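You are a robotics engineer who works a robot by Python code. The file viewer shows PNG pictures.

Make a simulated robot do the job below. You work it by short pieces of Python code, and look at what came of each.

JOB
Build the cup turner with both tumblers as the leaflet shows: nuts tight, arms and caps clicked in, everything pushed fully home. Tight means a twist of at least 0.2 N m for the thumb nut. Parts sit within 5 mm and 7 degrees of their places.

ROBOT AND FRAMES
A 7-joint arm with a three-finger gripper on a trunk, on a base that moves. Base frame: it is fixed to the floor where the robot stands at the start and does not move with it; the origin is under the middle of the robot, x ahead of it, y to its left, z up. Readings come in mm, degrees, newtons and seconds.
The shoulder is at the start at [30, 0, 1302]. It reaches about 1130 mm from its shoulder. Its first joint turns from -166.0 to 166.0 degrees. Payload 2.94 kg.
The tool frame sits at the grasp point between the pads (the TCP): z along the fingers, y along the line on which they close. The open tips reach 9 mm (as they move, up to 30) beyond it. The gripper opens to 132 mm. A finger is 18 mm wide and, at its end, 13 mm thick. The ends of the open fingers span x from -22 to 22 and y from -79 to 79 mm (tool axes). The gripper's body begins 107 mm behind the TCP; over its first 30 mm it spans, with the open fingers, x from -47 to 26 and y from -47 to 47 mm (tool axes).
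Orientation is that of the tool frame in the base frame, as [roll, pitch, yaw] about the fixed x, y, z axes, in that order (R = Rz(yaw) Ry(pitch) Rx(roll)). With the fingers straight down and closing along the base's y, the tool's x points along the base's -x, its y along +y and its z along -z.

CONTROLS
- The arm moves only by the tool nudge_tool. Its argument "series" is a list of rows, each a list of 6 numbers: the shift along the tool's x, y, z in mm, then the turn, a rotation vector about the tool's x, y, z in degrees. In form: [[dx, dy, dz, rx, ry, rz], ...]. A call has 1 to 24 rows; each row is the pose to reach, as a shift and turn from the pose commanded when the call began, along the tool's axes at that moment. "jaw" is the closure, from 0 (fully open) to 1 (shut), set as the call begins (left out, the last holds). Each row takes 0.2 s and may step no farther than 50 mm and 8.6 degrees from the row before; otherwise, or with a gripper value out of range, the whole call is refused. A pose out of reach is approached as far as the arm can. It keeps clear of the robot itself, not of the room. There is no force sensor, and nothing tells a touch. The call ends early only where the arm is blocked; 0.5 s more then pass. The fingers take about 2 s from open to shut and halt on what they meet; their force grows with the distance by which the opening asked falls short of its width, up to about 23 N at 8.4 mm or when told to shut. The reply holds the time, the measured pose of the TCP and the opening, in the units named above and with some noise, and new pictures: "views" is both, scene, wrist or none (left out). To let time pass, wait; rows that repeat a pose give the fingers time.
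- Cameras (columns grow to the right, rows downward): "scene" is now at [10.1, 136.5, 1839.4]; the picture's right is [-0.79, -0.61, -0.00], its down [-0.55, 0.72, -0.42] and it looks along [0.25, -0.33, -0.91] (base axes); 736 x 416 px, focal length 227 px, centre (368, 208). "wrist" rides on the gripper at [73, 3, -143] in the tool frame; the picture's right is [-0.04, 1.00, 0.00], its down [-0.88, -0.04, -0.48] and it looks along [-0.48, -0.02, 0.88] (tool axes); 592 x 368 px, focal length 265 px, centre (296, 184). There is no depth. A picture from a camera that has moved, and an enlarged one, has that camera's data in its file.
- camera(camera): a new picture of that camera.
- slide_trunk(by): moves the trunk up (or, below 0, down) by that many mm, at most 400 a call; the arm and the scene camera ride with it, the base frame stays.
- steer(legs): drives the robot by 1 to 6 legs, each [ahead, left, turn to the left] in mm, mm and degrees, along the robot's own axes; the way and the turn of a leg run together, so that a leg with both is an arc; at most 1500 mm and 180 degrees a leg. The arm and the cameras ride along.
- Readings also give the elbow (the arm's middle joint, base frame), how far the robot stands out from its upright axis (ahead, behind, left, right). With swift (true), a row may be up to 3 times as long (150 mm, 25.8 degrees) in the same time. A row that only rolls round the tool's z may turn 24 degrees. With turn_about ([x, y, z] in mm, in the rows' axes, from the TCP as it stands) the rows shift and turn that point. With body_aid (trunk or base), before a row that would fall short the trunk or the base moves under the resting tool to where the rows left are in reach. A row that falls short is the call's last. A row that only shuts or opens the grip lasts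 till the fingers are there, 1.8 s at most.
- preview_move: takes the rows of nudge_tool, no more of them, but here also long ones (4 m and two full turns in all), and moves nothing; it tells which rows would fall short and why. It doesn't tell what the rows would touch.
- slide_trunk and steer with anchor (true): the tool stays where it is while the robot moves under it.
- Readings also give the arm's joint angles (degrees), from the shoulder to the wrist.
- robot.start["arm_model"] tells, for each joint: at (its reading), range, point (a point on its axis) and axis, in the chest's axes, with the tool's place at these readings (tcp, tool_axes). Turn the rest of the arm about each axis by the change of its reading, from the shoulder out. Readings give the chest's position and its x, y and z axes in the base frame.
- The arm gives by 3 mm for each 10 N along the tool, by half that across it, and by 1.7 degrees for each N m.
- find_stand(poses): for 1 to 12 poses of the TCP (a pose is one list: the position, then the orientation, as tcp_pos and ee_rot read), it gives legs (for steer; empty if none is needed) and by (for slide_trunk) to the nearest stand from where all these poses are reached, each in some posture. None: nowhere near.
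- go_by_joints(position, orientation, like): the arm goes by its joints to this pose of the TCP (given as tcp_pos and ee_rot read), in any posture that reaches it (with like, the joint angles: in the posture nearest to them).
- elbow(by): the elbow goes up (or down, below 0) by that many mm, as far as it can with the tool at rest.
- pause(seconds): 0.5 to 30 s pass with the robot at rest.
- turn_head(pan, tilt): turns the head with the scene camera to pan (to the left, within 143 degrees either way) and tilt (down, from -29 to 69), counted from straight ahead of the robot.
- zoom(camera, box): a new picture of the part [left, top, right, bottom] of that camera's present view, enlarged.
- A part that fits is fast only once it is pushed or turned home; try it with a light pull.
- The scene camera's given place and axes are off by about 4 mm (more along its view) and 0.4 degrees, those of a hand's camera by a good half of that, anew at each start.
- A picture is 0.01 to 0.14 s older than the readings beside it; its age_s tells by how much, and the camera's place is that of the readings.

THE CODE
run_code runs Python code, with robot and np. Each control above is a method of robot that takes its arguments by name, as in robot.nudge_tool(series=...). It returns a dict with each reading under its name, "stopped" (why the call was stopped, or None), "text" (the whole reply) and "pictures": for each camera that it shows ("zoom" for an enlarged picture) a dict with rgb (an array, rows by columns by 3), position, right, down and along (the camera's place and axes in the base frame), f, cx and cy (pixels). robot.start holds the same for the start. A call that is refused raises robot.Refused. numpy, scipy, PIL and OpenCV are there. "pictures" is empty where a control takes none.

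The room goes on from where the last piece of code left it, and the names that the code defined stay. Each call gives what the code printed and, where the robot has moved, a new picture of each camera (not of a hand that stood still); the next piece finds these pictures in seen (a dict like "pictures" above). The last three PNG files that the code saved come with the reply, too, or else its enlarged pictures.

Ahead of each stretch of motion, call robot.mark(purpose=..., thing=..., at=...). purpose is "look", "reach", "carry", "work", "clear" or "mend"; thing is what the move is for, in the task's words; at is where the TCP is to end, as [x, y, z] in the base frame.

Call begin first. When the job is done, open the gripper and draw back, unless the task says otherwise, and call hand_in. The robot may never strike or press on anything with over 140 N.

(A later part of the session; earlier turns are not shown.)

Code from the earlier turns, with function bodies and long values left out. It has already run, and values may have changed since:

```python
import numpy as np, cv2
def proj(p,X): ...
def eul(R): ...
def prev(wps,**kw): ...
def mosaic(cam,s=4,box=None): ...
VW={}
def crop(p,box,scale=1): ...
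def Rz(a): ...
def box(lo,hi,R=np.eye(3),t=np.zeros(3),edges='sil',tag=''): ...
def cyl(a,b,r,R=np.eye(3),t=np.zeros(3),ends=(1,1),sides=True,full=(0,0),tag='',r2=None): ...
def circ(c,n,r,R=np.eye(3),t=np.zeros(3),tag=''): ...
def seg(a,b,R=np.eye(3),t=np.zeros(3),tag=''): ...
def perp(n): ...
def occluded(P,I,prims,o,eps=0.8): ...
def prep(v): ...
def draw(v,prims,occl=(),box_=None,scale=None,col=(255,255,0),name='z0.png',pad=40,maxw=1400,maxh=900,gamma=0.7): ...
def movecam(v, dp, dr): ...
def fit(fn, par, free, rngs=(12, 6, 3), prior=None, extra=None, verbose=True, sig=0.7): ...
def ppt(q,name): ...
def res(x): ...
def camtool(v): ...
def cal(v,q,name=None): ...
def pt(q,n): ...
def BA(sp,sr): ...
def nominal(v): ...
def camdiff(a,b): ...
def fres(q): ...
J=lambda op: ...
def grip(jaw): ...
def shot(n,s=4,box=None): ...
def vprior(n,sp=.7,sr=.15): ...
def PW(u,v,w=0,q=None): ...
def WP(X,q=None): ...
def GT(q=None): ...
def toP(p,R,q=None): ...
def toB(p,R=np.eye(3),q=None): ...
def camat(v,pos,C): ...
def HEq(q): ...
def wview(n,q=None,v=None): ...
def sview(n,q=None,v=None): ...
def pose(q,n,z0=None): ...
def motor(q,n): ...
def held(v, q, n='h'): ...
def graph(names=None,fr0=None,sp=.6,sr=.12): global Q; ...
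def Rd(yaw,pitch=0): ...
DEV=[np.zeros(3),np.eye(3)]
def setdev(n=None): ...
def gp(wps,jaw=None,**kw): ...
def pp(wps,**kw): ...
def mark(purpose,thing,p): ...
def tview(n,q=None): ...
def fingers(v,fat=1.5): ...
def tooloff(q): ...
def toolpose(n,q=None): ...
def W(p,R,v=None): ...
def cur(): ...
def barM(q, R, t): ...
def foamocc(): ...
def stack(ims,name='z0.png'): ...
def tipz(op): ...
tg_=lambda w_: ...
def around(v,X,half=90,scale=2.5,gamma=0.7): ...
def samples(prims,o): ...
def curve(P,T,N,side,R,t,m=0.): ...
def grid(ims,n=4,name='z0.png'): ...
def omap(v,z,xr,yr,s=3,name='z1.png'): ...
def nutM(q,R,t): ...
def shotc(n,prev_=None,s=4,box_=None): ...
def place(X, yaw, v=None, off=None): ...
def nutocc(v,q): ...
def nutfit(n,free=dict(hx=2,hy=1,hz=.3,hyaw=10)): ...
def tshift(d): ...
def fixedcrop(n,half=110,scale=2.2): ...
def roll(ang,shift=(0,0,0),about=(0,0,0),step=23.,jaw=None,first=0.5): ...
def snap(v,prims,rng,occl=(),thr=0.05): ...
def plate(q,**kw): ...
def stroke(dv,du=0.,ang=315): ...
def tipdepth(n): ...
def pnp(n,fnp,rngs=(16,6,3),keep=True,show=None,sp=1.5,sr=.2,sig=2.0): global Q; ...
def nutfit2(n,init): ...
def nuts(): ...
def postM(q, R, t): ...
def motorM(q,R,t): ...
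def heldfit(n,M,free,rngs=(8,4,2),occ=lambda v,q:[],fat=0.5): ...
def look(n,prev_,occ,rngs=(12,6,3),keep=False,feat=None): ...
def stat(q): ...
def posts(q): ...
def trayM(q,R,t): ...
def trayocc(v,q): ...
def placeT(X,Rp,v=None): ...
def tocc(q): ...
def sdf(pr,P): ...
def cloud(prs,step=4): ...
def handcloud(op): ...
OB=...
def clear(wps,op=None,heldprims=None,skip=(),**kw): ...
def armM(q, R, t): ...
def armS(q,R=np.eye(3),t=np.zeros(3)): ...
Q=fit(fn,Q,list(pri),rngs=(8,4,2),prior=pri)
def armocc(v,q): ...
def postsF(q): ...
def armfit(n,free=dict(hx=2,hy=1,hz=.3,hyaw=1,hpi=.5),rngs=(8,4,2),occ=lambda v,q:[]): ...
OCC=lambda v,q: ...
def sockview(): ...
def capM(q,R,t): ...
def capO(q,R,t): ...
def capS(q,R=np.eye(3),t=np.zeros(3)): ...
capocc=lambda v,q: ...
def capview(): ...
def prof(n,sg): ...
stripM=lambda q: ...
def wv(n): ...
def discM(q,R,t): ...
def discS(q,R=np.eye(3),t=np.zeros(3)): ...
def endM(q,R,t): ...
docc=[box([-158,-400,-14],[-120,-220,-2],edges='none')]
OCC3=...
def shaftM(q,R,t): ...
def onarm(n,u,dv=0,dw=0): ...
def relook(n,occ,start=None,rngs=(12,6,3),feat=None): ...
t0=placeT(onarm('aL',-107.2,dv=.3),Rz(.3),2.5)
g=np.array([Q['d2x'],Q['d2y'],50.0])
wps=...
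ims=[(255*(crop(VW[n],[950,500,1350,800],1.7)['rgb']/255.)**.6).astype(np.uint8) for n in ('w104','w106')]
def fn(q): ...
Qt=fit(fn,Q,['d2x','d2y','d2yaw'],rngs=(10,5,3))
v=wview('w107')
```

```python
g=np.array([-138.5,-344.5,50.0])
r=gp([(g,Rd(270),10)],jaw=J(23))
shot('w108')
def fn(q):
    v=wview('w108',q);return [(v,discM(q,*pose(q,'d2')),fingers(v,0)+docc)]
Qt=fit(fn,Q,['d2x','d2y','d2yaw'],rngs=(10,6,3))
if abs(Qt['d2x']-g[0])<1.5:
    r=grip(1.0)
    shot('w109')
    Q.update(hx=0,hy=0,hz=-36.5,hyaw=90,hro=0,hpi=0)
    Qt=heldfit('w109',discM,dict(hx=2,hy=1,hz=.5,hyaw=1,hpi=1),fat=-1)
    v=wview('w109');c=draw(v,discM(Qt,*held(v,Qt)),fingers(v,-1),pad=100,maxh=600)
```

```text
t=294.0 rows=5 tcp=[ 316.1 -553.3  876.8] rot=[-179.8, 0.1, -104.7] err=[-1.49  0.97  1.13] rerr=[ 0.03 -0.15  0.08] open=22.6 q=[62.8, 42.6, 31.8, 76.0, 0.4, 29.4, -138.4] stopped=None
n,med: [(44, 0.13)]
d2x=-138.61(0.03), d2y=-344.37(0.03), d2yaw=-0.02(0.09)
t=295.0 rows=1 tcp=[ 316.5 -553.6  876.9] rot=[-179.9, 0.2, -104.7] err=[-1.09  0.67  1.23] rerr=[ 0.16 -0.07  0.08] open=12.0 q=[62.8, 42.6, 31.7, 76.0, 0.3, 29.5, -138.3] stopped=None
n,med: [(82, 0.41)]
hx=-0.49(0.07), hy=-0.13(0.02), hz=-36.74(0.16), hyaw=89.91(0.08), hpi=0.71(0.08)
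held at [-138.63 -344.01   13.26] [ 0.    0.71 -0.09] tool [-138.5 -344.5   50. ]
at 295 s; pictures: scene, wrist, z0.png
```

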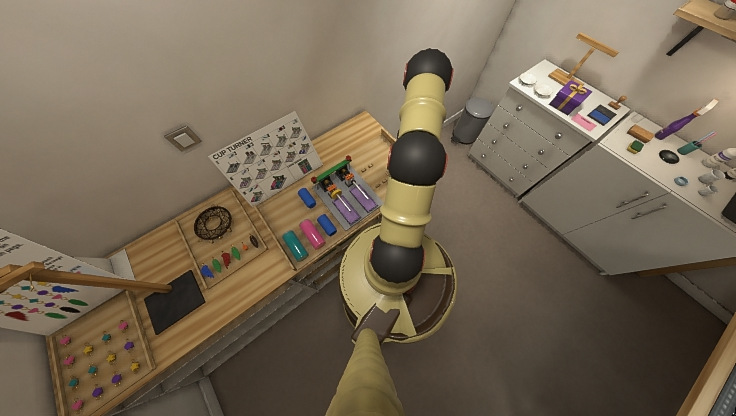

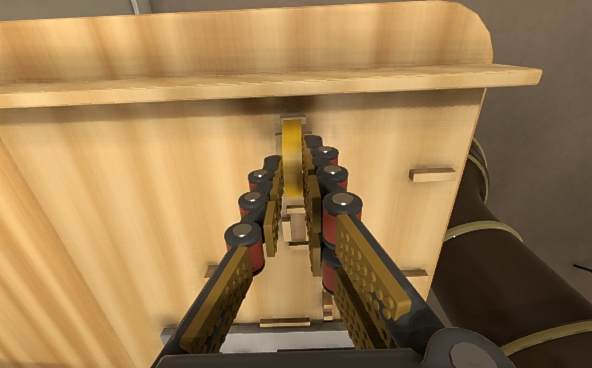

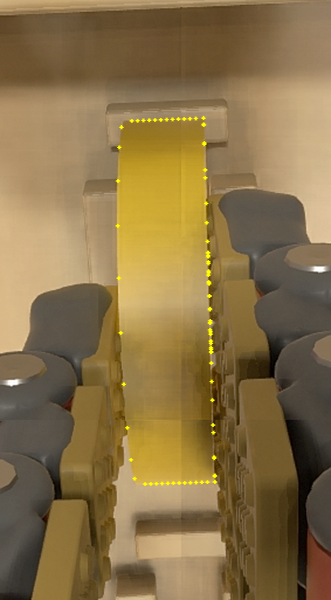

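```python
Q.update(hx=-.45,hy=.2,hz=-36.6,hyaw=90.,hro=0,hpi=0)
OB.pop('disc2',None)
p0=cur()[0]
wps=[(p0+[0,0,28],Rd(270),18),placeT([-245,-150,60],Rz(0),45),placeT([-250,-58,54],Rz(0),40),placeT([-236,-53,49.8],Rz(0),12)]
b=clear(wps,heldprims=discS(Q),blend=25,skip=('floor',))
if min(x[0] for x in b.values())>3:
    mark('carry','second disc',placeT([-107,-52.5,50],Rz(0))[0])
    r=gp(wps,blend=25)
    look('w110',None,OCC3(discS))
    Qt=heldfit('w110',discM,dict(hx=2,hy=1,hz=.5,hyaw=1,hpi=1),fat=-1)
    VR=['w110','w86','w87','w95','w96','w89','w102','w103']
    Q.update(aRyaw=.2,aRpi=0.)
    def fn(q): return [(wview(n,q),shaftM(q,*pose(q,'aR')),fingers(wview(n,q))) for n in VR]
    fr=['aR'+b for b in('x','y','z','yaw','pi')]
    Qa=fit(fn,Q,fr,rngs=(10,4,2));R,t=pose(Qa,'aR');print(t,t+R@[-68,0,0],t+R@[-190,0,0])
    v=wview('w110');c=draw(v,discM(Qt,*held(v,Qt))+endM(Q,*pose(Qa,'aR'))+shaftM(Q,*pose(Qa,'aR'))+shaftM(Q,*pose(Qa,'aL'))+plate(Q),fingers(v,-1)+posts(Q),box_=[0,300,1500,1200])
```

```text
rows 12 near: {('part', 'trayR'): (6.9, 12.0), ('hand', 'armR'): (6.2, 12.0)}
t=297.9 rows=12 tcp=[ 296.6 -247.9  914.3] rot=[-179.9, 0.2, -104.7] err=[-0.74  0.04  2.19] rerr=[ 0.16 -0.07  0.08] open=12.0 q=[43.3, 14.3, 47.1, 112.0, 1.7, 6.5, -120.1] stopped=None
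n,med: [(327, 0.35)]
w110x=0.60(0.18), w110y=-0.46(0.16), w110z=0.14(0.32), w110a=0.17(0.06), w110b=0.10(0.10), w110c=-0.19(0.04)
n,med: [(82, 0.25)]
hx=-0.31(0.07), hy=-0.11(0.02), hz=-36.38(0.15), hyaw=89.79(0.07), hpi=0.73(0.07)
held at [-235.77  -53.5    50.16] [ 0.17  0.84 -0.39] tool [-235.6   -53.91   86.54]
n,med: [(64, 0.3), (56, 0.46), (56, 0.25), (56, 0.36), (56, 0.43), (56, 0.21), (26, 0.56), (24, 0.63)]
aRx=-34.14(0.02), aRy=-52.48(0.03), aRz=49.81(0.07), aRyaw=0.33(0.02), aRpi=-1.12(0.04)
[-34.14 -52.48  49.81] [-102.13  -52.87   48.47] [-224.1   -53.57   46.08]
at 298 s; pictures: scene, wrist, z0.png
```

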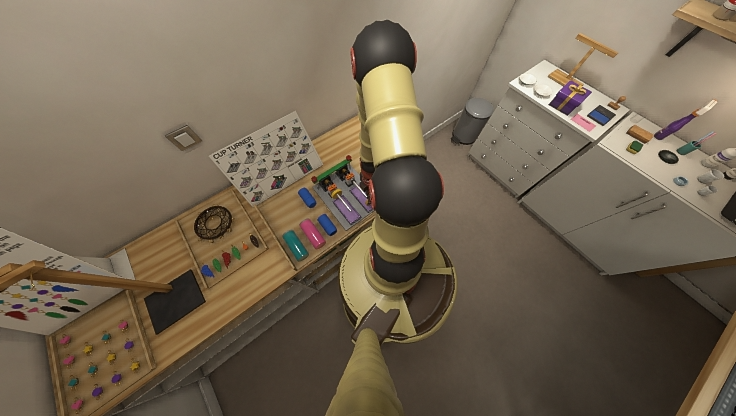

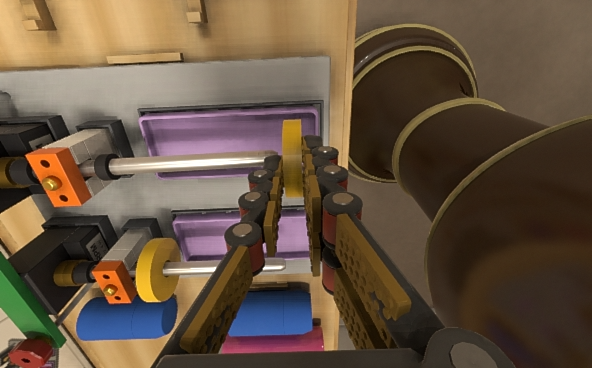

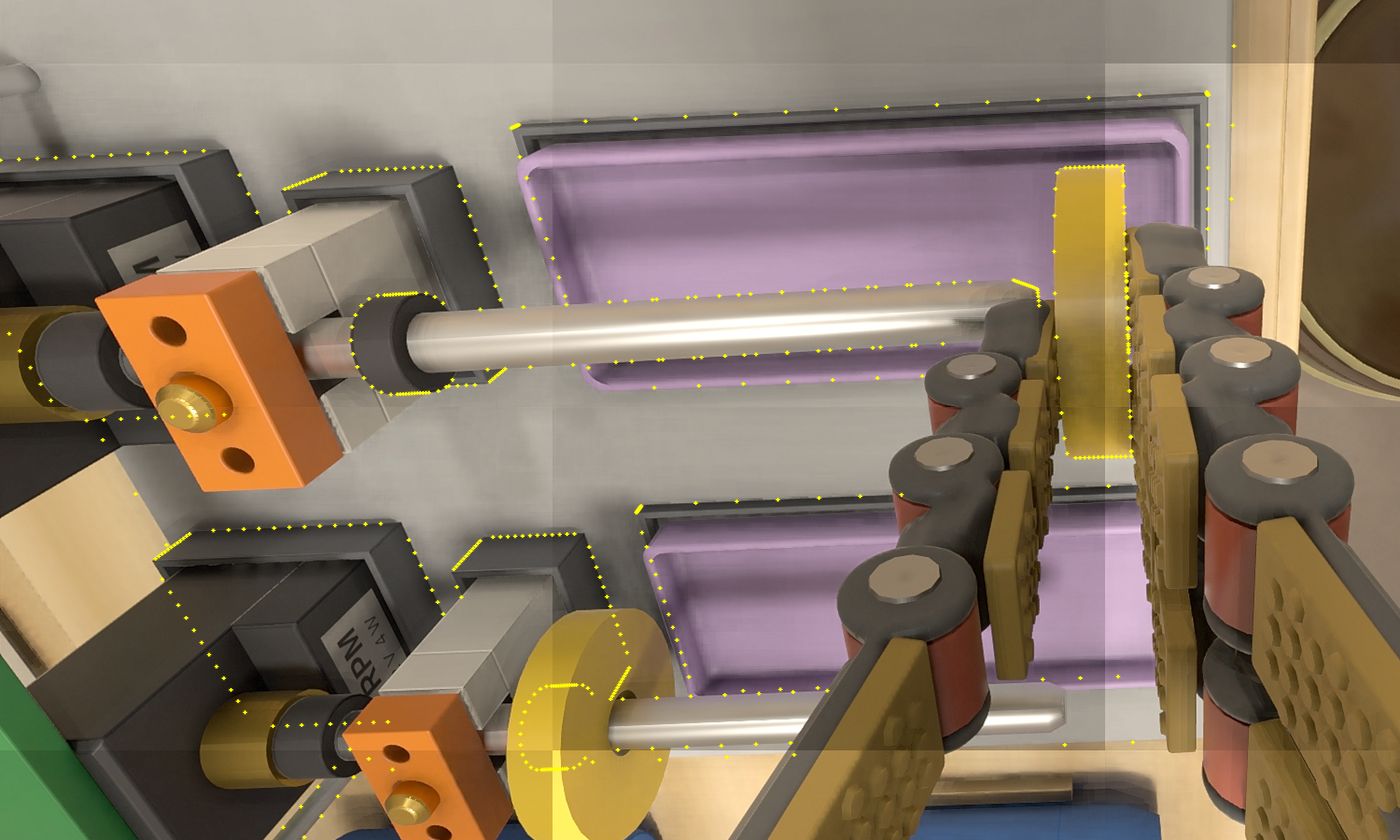

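```python
def afit(nm,VV,fr=('y','z','yaw','pi'),occ=[]):
    def fn(q): return [(wview(n,q),shaftM(q,*pose(q,nm)),fingers(wview(n,q))+occ) for n in VV]
    q=fit(fn,Qa,[nm+b for b in fr],rngs=(8,4,2),prior={nm+'z':(49.7,.3),nm+'y':(51.7 if nm=='aL' else -52.4,.3)});R,t=pose(q,nm);print('   ',nm,VV,'end',t+R@[-190,0,0]);return q
Qa['aRx']=-32.7
afit('aL',['w81','w82','w83','w86','w87'])
afit('aL',['w95','w96','w102','w103','w89'])
afit('aR',['w86','w87','w89','w95','w96'])
afit('aR',['w110','w95','w96'])
afit('aR',['w110','w86','w87'])
ims=[]
for n,nm in [('w86','aR'),('w95','aR'),('w110','aR'),('w95','aL')]:
    v=wview(n);q=dict(Qa);q[nm+'pi']=0;ims.append(draw(v,shaftM(q,*pose(q,nm)),fingers(v),name=None,maxw=690,maxh=450,pad=60)['drawn'])
grid(ims,4)
```

```text
n,med: [(66, 0.18), (66, 0.16), (66, 0.15), (56, 0.51), (56, 0.51)]
aLy=51.66(0.05), aLz=49.53(0.08), aLyaw=0.31(0.03), aLpi=0.01(0.06)
    aL ['w81', 'w82', 'w83', 'w86', 'w87'] end [-223.03   50.63   49.56]
n,med: [(56, 0.28), (56, 0.2), (65, 0.29), (60, 0.25), (56, 0.41)]
aLy=51.67(0.05), aLz=49.58(0.11), aLyaw=0.34(0.04), aLpi=0.06(0.08)
    aL ['w95', 'w96', 'w102', 'w103', 'w89'] end [-223.03   50.53   49.77]
n,med: [(42, 0.47), (45, 0.18), (45, 0.36), (45, 0.51), (43, 0.51)]
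aRy=-52.55(0.06), aRz=49.65(0.12), aRyaw=0.30(0.04), aRpi=-1.08(0.08)
    aR ['w86', 'w87', 'w89', 'w95', 'w96'] end [-222.66  -53.55   46.08]
n,med: [(51, 0.2), (44, 0.66), (41, 0.61)]
aRy=-52.01(0.06), aRz=49.15(0.16), aRyaw=0.56(0.04), aRpi=-0.73(0.10)
    aR ['w110', 'w95', 'w96'] end [-222.68  -53.88   46.75]
n,med: [(53, 0.21), (41, 0.34), (45, 0.17)]
aRy=-52.37(0.04), aRz=49.93(0.08), aRyaw=0.35(0.03), aRpi=-1.18(0.05)
    aR ['w110', 'w86', 'w87'] end [-222.66  -53.54   46.03]
at 298 s; pictures: none, as the robot has not moved
```

```python
ims=[]
for n,vv in [('w89',51.7),('w97',-52.4),('w102',51.7),('w110',-52.4),('w104',51.7),('w110',51.7),('w83',-52.4),('w86',-52.4)]:
    v=wview(n);X=np.array([-33,vv,52.]);d=(X-v['position'])@v['along'];h=22*v['f']/d
    a=proj(v,X);c=crop(v,[max(0,a[0]-h),max(0,a[1]-h),max(0,a[0]-h)+2*h,max(0,a[1]-h)+2*h],172/h);ims.append((255*(c['rgb']/255.)**.5).astype(np.uint8))
grid(ims,4)
```

```text
at 298 s; pictures: z0.png
```

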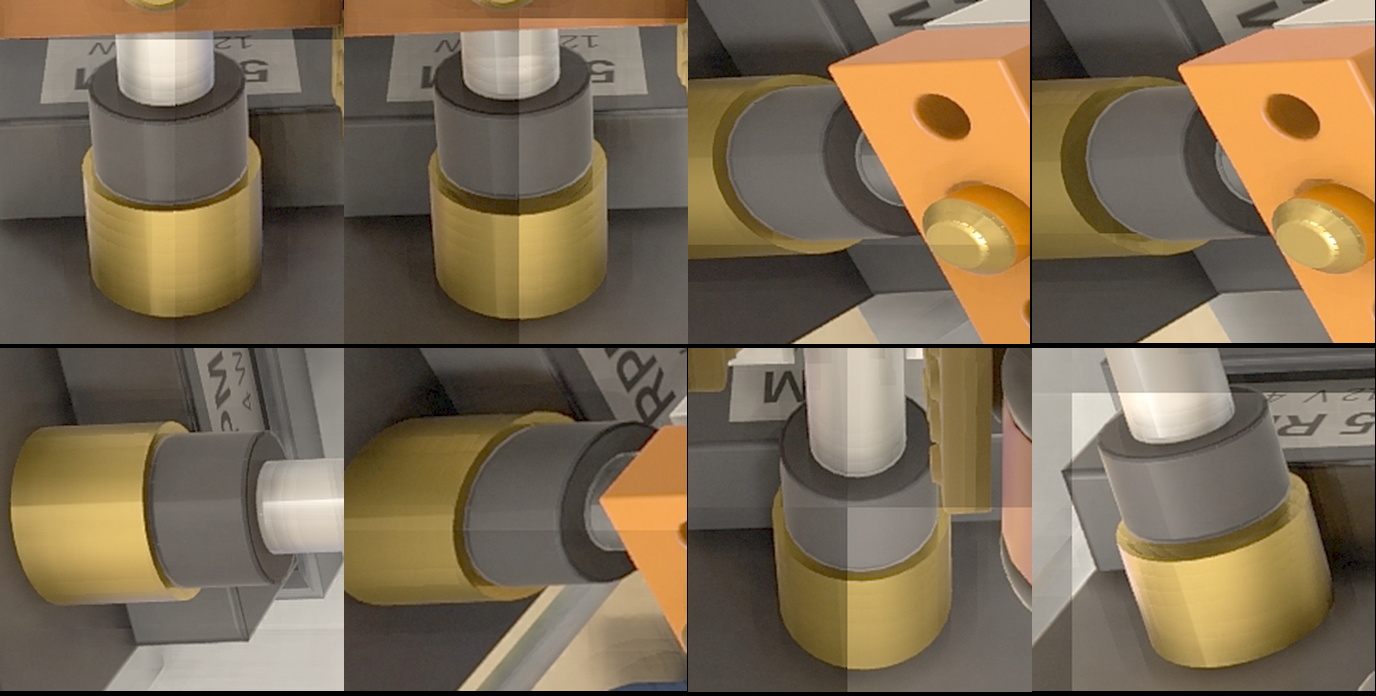

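```python
Q.update(aRx=-34.1,aRy=-52.45,aRz=49.85,aRyaw=.34,aRpi=-1.13);OB['armR']=armS(Q,*pose(Q,'aR'))
Q.update(hx=-.35,hy=.1,hz=-36.45)
setdev('w110')
r=gp([placeT(onarm('aR',-232.5),Rz(.2),3),placeT(onarm('aR',-218),Rz(.2),5),placeT(onarm('aR',-200,dw=.3),Rz(.2),9)],blend=1)
look('w111','w110',OCC3(discS))
Qt=heldfit('w111',discM,dict(hx=2,hy=1,hz=.5,hyaw=1,hpi=1),fat=-1)
v=wview('w111');c=draw(v,discM(Qt,*held(v,Qt))+shaftM(Q,*pose(Q,'aR')),fingers(v,-1),box_=[100,400,1500,900])
```

```text
t=300.3 rows=8 tcp=[ 330.3 -256.   909.8] rot=[-179.7, -0.1, -104.3] err=[-1.4   0.86  0.86] rerr=[ 0.01 -0.14  0.1 ] open=12.0 q=[40.6, 17.0, 45.8, 108.2, 0.6, 8.6, -116.9] stopped=None
n,med: [(372, 0.35)]
w111x=1.09(0.16), w111y=0.07(0.11), w111z=-0.32(0.21), w111a=0.10(0.06), w111b=-0.00(0.08), w111c=-0.02(0.03)
n,med: [(68, 0.18)]
hx=-0.28(0.07), hy=-0.09(0.03), hz=-36.29(0.15), hyaw=89.79(0.10), hpi=0.63(0.10)
held at [-199.64  -53.02   46.58] [-0.07  0.53  0.16] tool [-199.62  -53.26   82.87]
at 300 s; pictures: scene, wrist, z0.png
```

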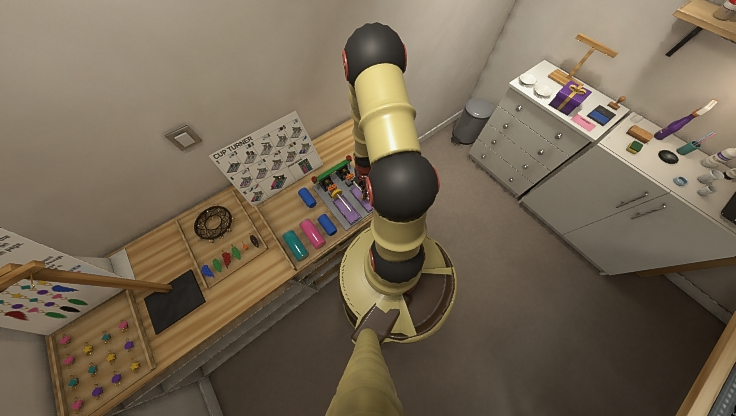

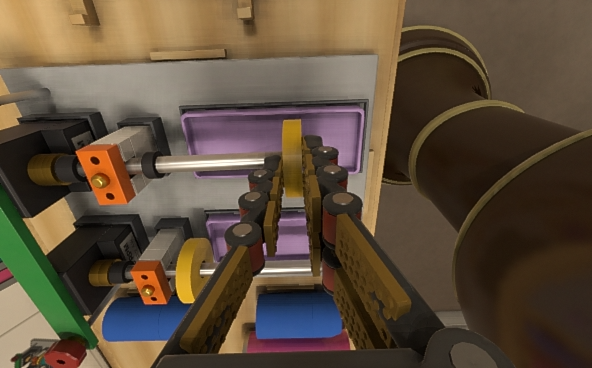

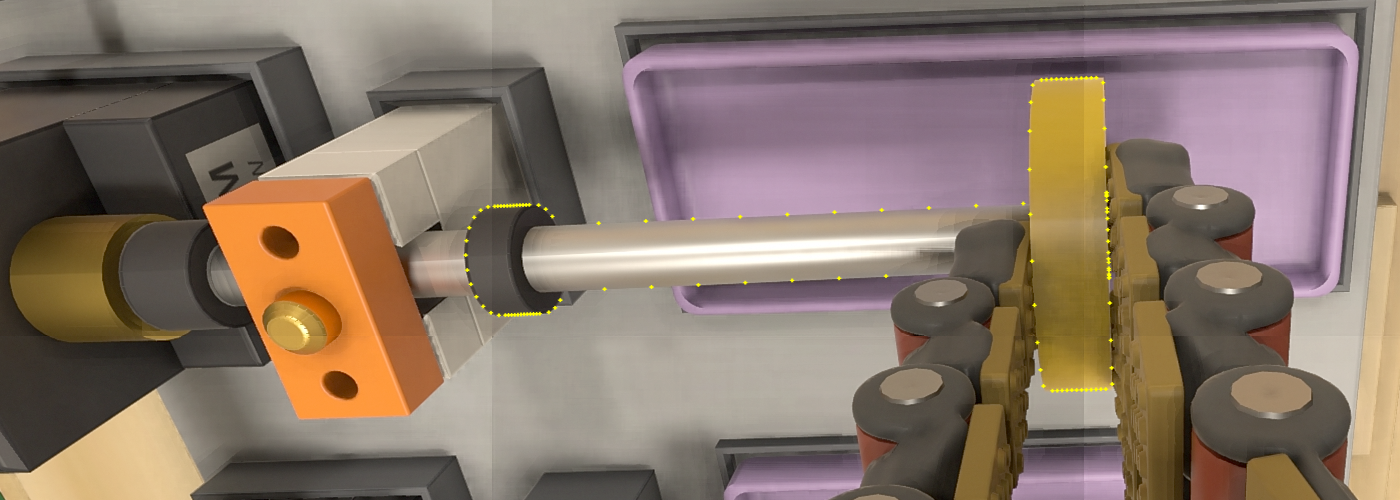

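```python
setdev('w111');DEV[0][0]=.9
wps=[placeT([-114,-52.3,49.7],Rz(0),22),placeT([-108.5,-52.25,49.8],Rz(0),4)]
clear(wps+[placeT([-107,-52.25,49.8],Rz(0),4)],op=12,blend=1)
r=gp(wps,blend=1)
mark('mend','second arm (click in again, pushed by its disc)',placeT([-107,-52.25,49.8],Rz(0))[0])
r=gp([placeT([-103.4,-52.25,49.8],Rz(0),2.5)])
shotc('w112','w111');relook('w112',OCC3(discS),dict(x=-2.6))
Qt=heldfit('w112',discM,dict(hx=2,hy=1,hz=.5,hyaw=1,hpi=1),fat=-1)
def gapim(n,vv,g=.5):
    v=wview(n);X=np.array([-33,vv,52.]);d=(X-v['position'])@v['along'];h=22*v['f']/d
    a=proj(v,X);c=crop(v,[max(0,a[0]-h),max(0,a[1]-h),max(0,a[0]-h)+2*h,max(0,a[1]-h)+2*h],172/h);return (255*(c['rgb']/255.)**g).astype(np.uint8)
ims=[gapim('w104',51.7),gapim('w112',-52.4)]+[(255*(crop(VW[n],[950,500,1350,800],1.7)['rgb']/255.)**.6).astype(np.uint8) for n in ('w104','w112')];grid(ims,2)
```

```text
rows 7 near: {('hand', 'armR'): (3.4, 4.7), ('hand', 'capR'): (5.7, 7.0), ('hand', 'posts'): (8.2, 7.0)}
t=302.4 rows=7 tcp=[ 418.5 -279.4  914.3] rot=[-180.0, 0.0, -104.8] err=[-1.55  0.11  1.88] rerr=[ 0.09  0.04 -0.03] open=12.0 q=[35.8, 23.5, 41.0, 98.0, -0.1, 17.2, -110.9] stopped=None
t=303.4 rows=4 tcp=[ 421.  -278.9  912.2] rot=[179.6, 0.0, -104.7] err=[-3.98  1.91 -0.23] rerr=[0.19 0.43 0.07] open=12.0 q=[35.6, 24.1, 40.7, 97.3, -0.2, 18.1, -110.6] stopped=None
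n,med: [(326, 0.45)]
w112x=-2.25(0.14), w112y=-0.04(0.10), w112z=-0.79(0.15), w112a=0.22(0.08), w112b=0.34(0.09), w112c=-0.14(0.03)
n,med: [(44, 0.12)]
hx=-0.50(0.07), hy=0.07(0.09), hz=-36.44(0.15), hyaw=89.95(0.13), hpi=-0.06(0.23)
held at [-106.8   -52.13   49.34] [ 0.12  0.29 -0.17] tool [-106.65  -52.71   85.78]
at 303 s; pictures: scene, wrist, z0.png
```

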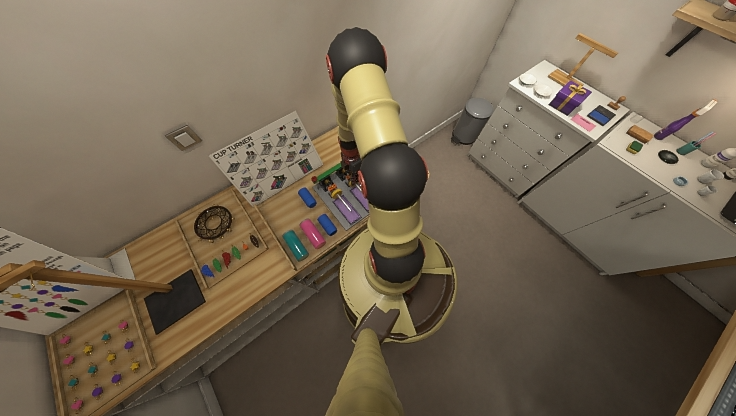

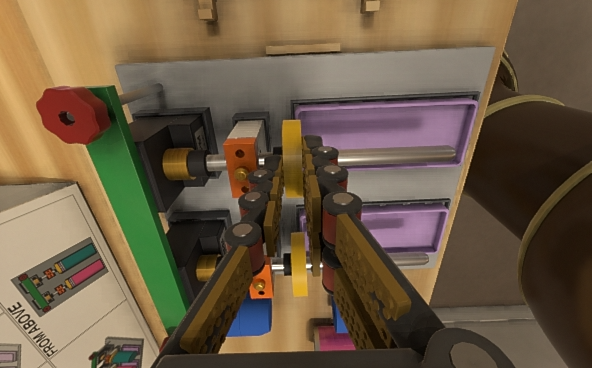

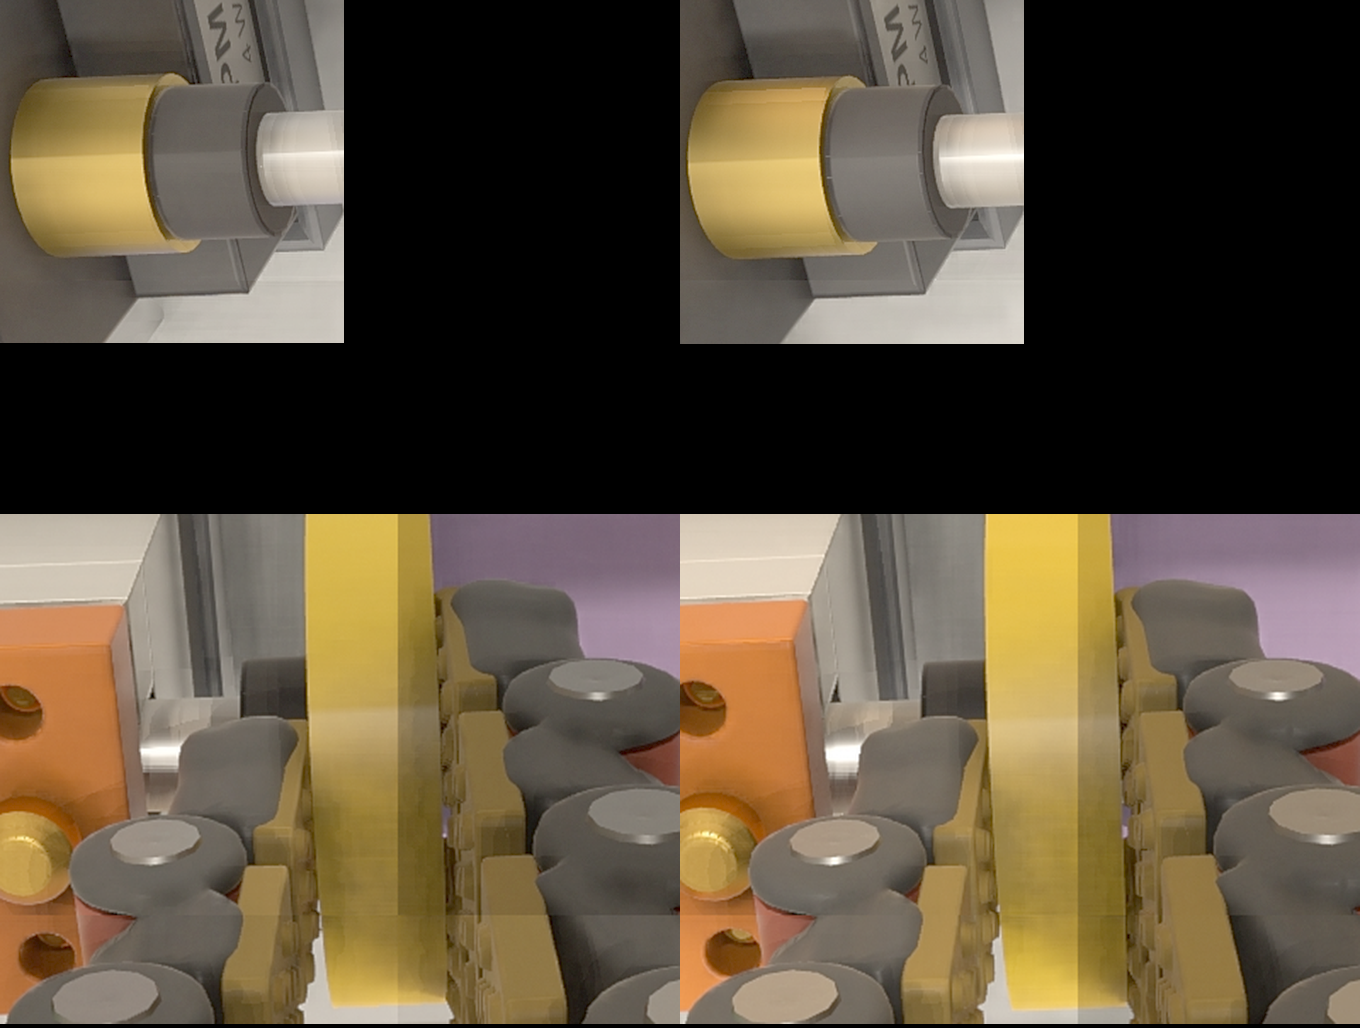

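```python
Q.update(aRx=-32.7,aRy=-52.4,aRz=49.7,aRyaw=-.16,aRpi=0.);OB['armR']=armS(Q,*pose(Q,'aR'))
Q.update(dRx=-106.8,dRy=-52.2,dRz=49.3,dRyaw=-.1);OB['discR']=discS(Q,*pose(Q,'dR'))
t0=placeT([-106.6,-52.25,49.8],Rz(0),2.5)
mark('clear','second disc',t0[0]+[0,0,28])
r=gp([placeT([-105.2,-52.25,49.8],Rz(0),2.5)])
r=gp([t0],jaw=J(17.5))
shotc('w113','w112');relook('w113',OCC3(discS),dict(x=1))
def fn(q):
    v=wview('w113',q);return [(v,discM(q,*pose(q,'dR')),fingers(v,-1))]
Qt=fit(fn,Q,['dRx','dRy','dRyaw'],rngs=(8,4,2))
v=wview('w113');c=draw(v,shaftM(Q,*pose(Q,'aR'))+endM(Q,*pose(Q,'aR')),fingers(v,-1)+OB['discR'],box_=[600,450,1900,850],name=None)
stack([np.hstack([gapim('w104',51.7),gapim('w112',-52.4),gapim('w113',-52.4)]),c['drawn']])
```

```text
t=303.8 rows=1 tcp=[ 421.  -278.9  912.3] rot=[179.6, 0.0, -104.7] err=[-2.24  1.45 -0.13] rerr=[0.19 0.43 0.07] open=12.0 q=[35.6, 24.0, 40.7, 97.3, -0.3, 18.1, -110.5] stopped=None
t=304.7 rows=1 tcp=[ 420.2 -279.3  913.3] rot=[-180.0, -0.2, -104.8] err=[-1.69  0.69  0.87] rerr=[-0.11  0.09 -0.03] open=17.6 q=[35.6, 23.7, 40.9, 97.6, -0.6, 17.4, -110.3] stopped=None
n,med: [(341, 0.37)]
w113x=0.96(0.14), w113y=-1.11(0.10), w113z=-0.24(0.14), w113a=-0.00(0.08), w113b=0.08(0.08), w113c=-0.13(0.03)
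n,med: [(44, 0.46)]
dRx=-106.81(0.03), dRy=-52.03(0.04), dRyaw=-0.13(0.11)
Traceback (most recent call last):
  File "code172", line 12, in <module>
    stack([np.hstack([gapim('w104',51.7),gapim('w112',-52.4),gapim('w113',-52.4)]),c['drawn']])
           ~~~~~~~~~^^^^^^^^^^^^^^^^^^^^^^^^^^^^^^^^^^^^^^^^^^^^^^^^^^^^^^^^^^^^^^
ValueError: all the input array dimensions except for the concatenation axis must match exactly, but along dimension 0, the array at index 0 has size 343 and the array at index 1 has size 344
at 305 s; pictures: scene, wrist, 1954_zoom.png, 1955_zoom.png, 1956_zoom.png
```

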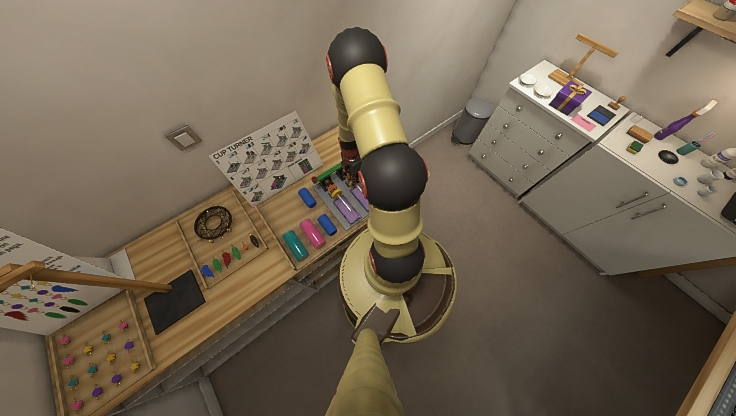

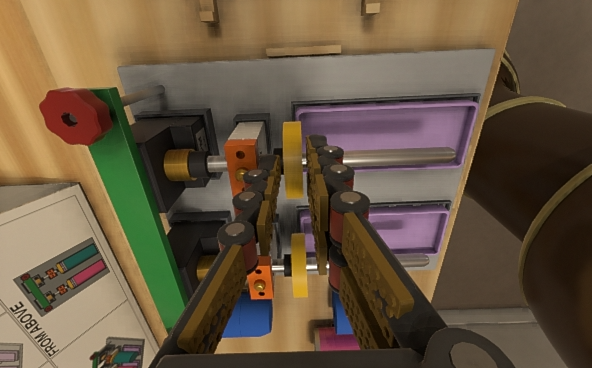

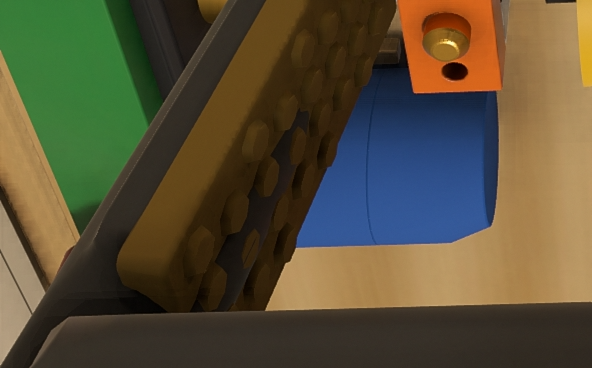

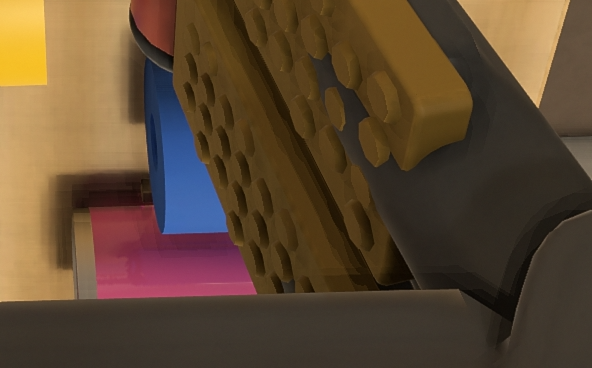

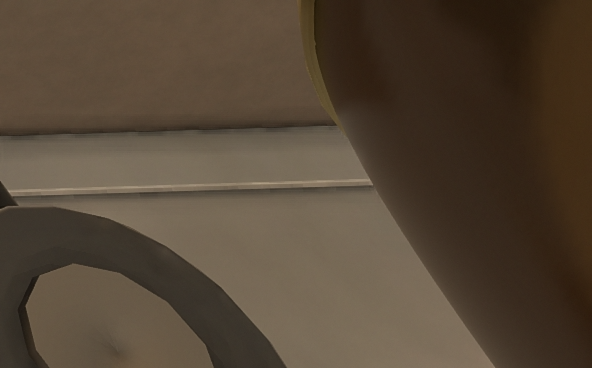

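```python
stack([np.hstack([gapim(*a)[:342,:342] for a in [('w104',51.7),('w112',-52.4),('w113',-52.4)]]),c['drawn']])
ims=[]
for n in ['w102','w104','w86','w87','w95','w83']:
    v=wview(n);P=proj(v,np.array([[x,y,14] for x in(-260,50) for y in (130,200)]))
    bx=[max(0,P[:,0].min()),max(0,P[:,1].min()),min(2368,P[:,0].max()),min(1472,P[:,1].max())]
    c=crop(v,bx,min(690/(bx[2]-bx[0]),450/(bx[3]-bx[1])));ims.append((255*(c['rgb']/255.)**.6).astype(np.uint8))
grid(ims,2,'z1.png')
```

```text
at 305 s; pictures: z0.png, z1.png
```

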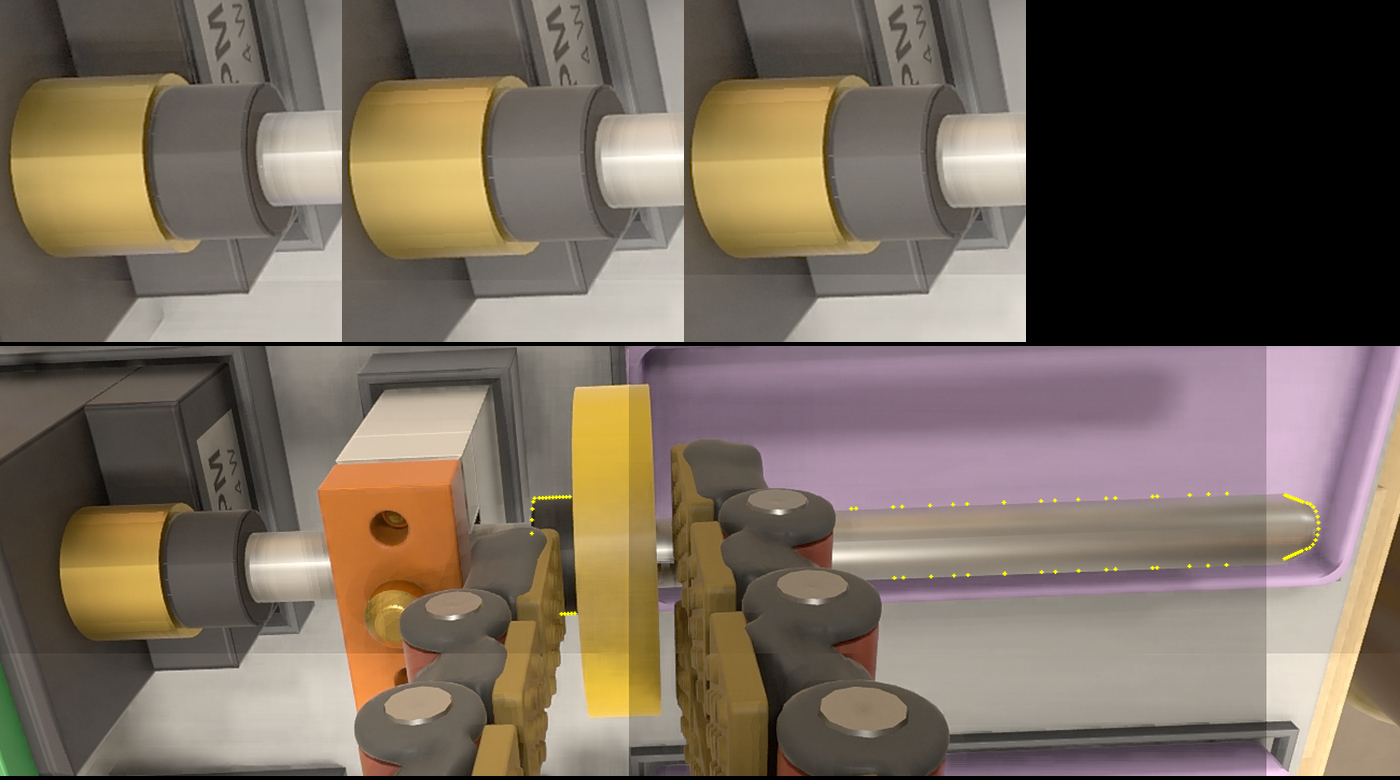

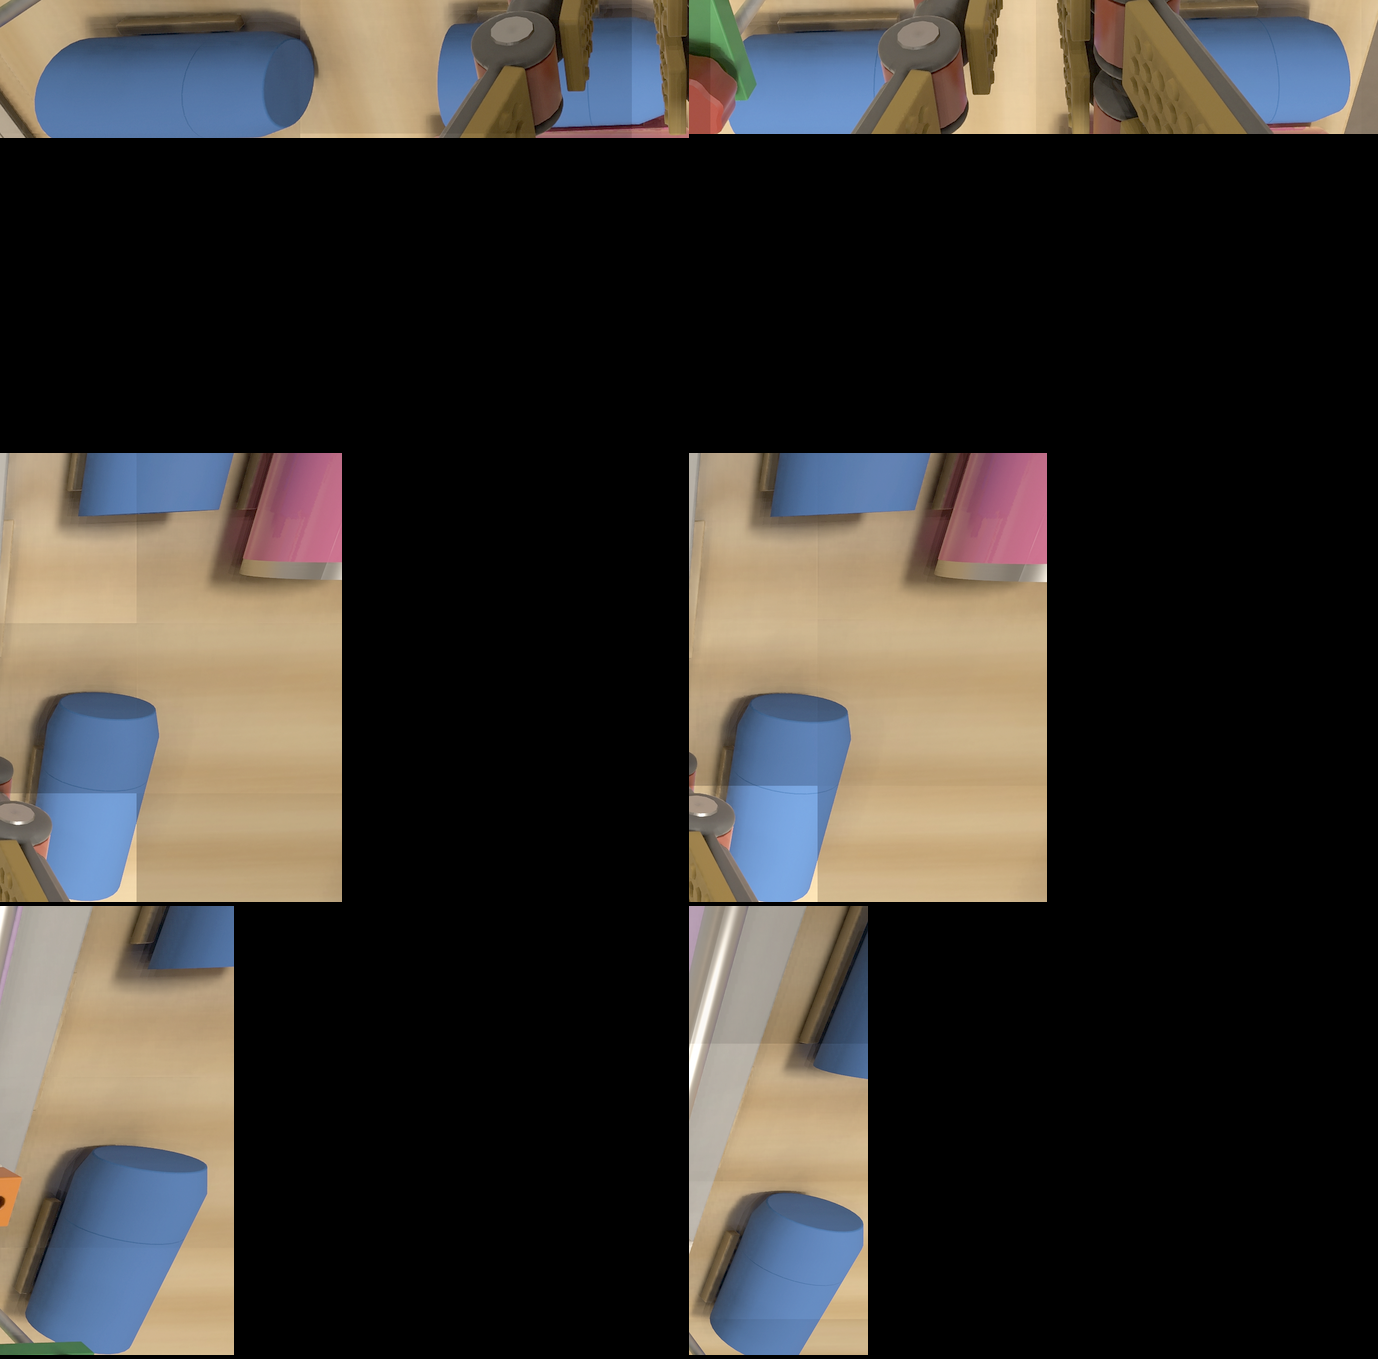

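```python
def foamM(q,R,t):
    L=q['fL'];return [cyl([-L+q['fP'],0,0],[0,0,0],q['fR'],R,t,ends=(0,1),full=(0,1)),cyl([-L,0,0],[-L+q['fP'],0,0],q['fr'],R,t,ends=(1,0),full=(1,0),r2=q['fR'])]
def tumM(q,R,t):
    L=q['uL'];return [cyl([-L,0,0],[0,0,0],q['uR'],R,t,ends=(1,1),full=(1,1),r2=q['uR2'])]
Q.update(fL=110.,fP=10.,fR=27.,fr=23.,f1x=42.,f1y=165.,f1z=13.,f1yaw=0.,f2x=-138.,f2y=165.,f2z=13.,f2yaw=0.,uL=150.,uR=31.,uR2=31.,u1x=-122.,u1y=250.,u1z=17.,u1yaw=0.,u2x=-122.,u2y=335.,u2z=17.,u2yaw=0.)
ims=[]
for n in ['w102','w103','w86','w1','w5','w10','w20','w49']:
    v=wview(n);print(n,v['position'],v['rgb'].shape)
    pr=foamM(Q,*pose(Q,'f1'))+foamM(Q,*pose(Q,'f2'))+tumM(Q,*pose(Q,'u1'))+tumM(Q,*pose(Q,'u2'))
    ims.append(draw(v,pr,fingers(v),name=None,maxw=690,maxh=450,pad=30)['drawn'])
grid(ims[:4],2);grid(ims[4:],2,'z1.png')
```

```text
w102 [-239.64  -24.04  229.85] (1472, 2368, 3)
w103 [-203.38  -24.38  229.76] (1472, 2368, 3)
w86 [-145.54   55.46  237.11] (1472, 2368, 3)
w1 [-203.42   24.43  317.27] (1472, 2368, 3)
w5 [ 75.66 -57.73 272.75] (1472, 2368, 3)
w10 [-73.88  57.23 247.53] (1472, 2368, 3)
w20 [ 71.1   76.36 272.19] (1472, 2368, 3)
w49 [ 11.07 176.24 252.89] (1472, 2368, 3)
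at 305 s; pictures: z0.png, z1.png
```

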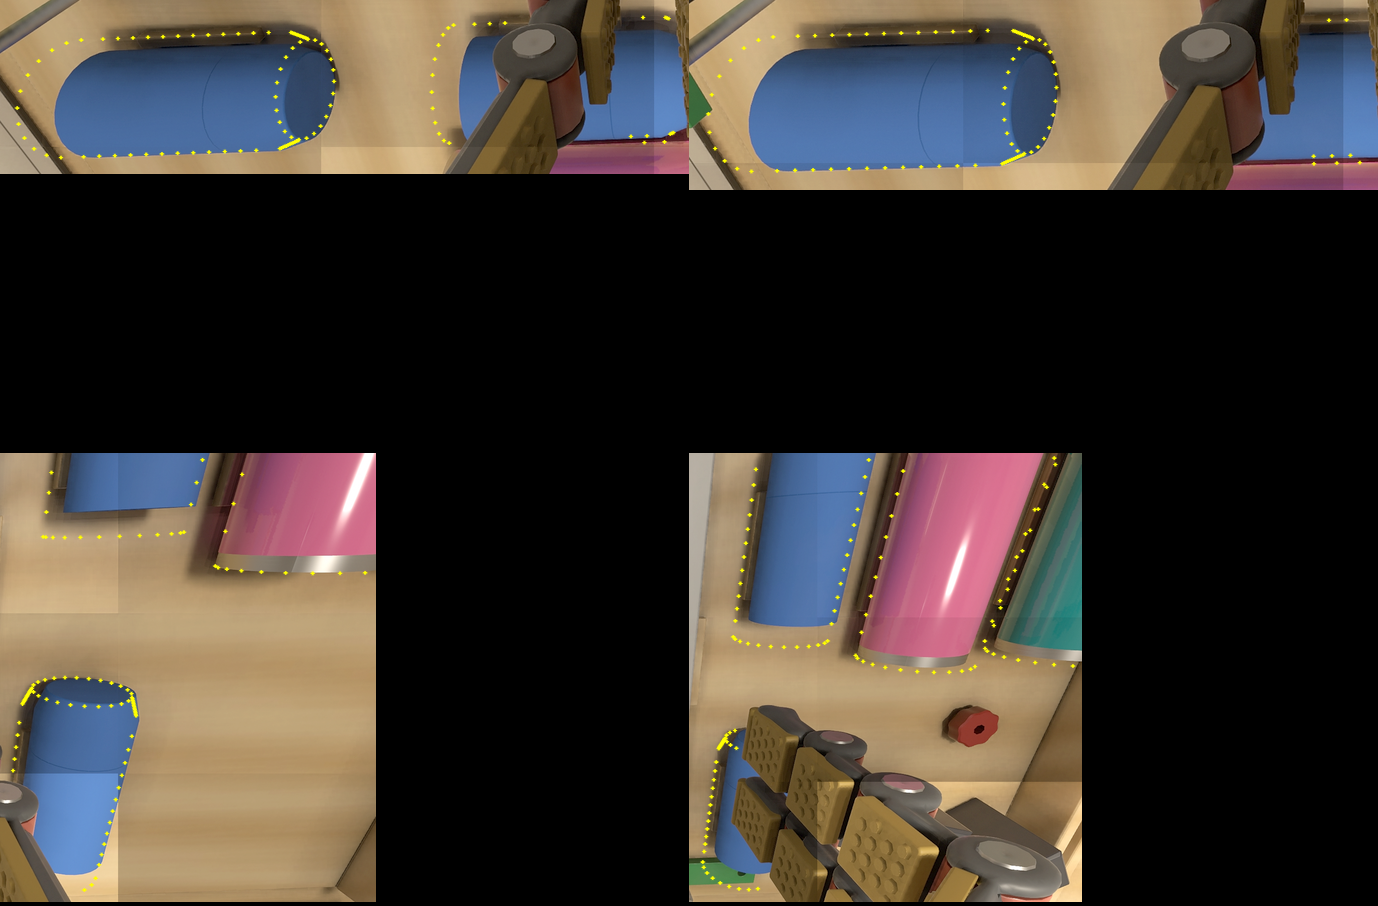

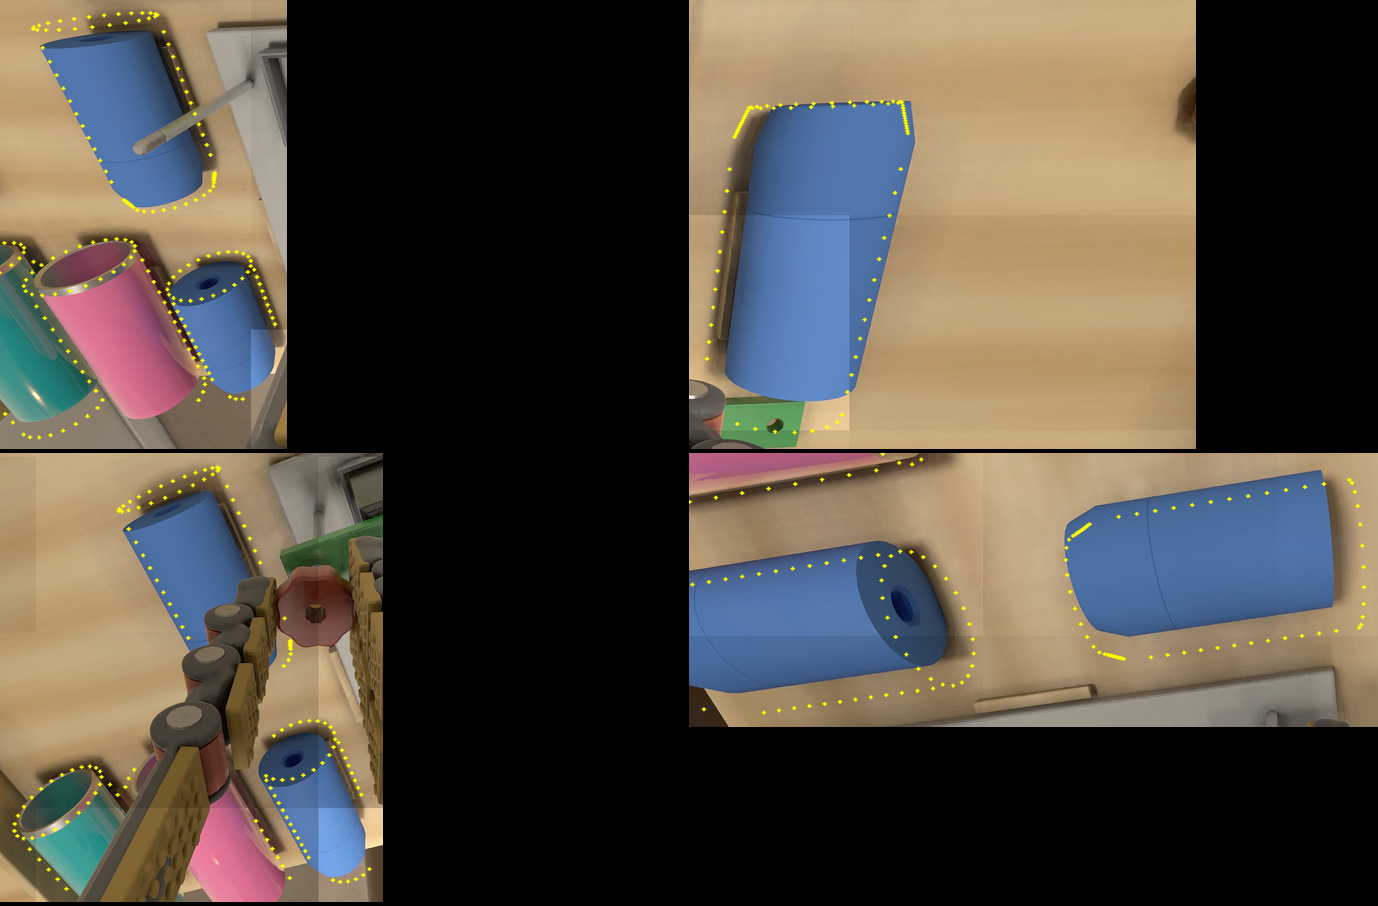

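```python
Q.update(fL=100.,fP=11.,fR=25.,fr=21.,f1x=31.,f1y=171.5,f1z=11.,f2x=-149.,f2y=171.5,f2z=11.,uL=140.,uR=29.,uR2=29.,u1x=-123.,u1y=251.,u1z=15.,u2x=-123.,u2y=339.,u2z=15.)
VF=['w102','w103','w86','w1','w5','w10','w20','w49','w95','w48']
def fn(q):
    q['f2z']=q['f1z'];q['u2z']=q['u1z']
    pr=foamM(q,*pose(q,'f1'))+foamM(q,*pose(q,'f2'))+tumM(q,*pose(q,'u1'))+tumM(q,*pose(q,'u2'))
    return [(wview(n,q),pr,fingers(wview(n,q))) for n in VF]
fr=['fL','fP','fR','fr','f1x','f1y','f1z','f1yaw','f2x','f2y','f2yaw','uL','uR','uR2','u1x','u1y','u1z','u1yaw','u2x','u2y','u2yaw']
Qt=fit(fn,Q,fr,rngs=(16,8,4))
ims=[draw(*a,name=None,maxw=690,maxh=450,pad=30)['drawn'] for a in fn(Qt)]
grid(ims[:4],2);grid(ims[4:],2,'z1.png')
```

```text
n,med: [(91, 0.81), (72, 0.98), (110, 2.94), (136, 0.54), (200, 0.56), (60, 0.27), (162, 0.64), (136, 0.67), (90, 1.5), (83, 0.71)]
fL=98.88(0.03), fP=0.02(62.11), fR=24.91(0.01), fr=20.74(0.04), f1x=31.96(0.02), f1y=171.96(0.03), f1z=10.01(0.02), f1yaw=0.15(0.02), f2x=-148.20(0.03), f2y=172.13(0.03), f2yaw=0.70(0.03), uL=137.75(0.17), uR=28.79(0.05), uR2=28.33(0.04), u1x=-121.83(0.04), u1y=249.91(0.06), u1z=14.14(0.08), u1yaw=0.17(0.05), u2x=-123.10(0.07), u2y=339.02(0.12), u2yaw=-0.18(0.08)
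at 305 s; pictures: z0.png, z1.png
```

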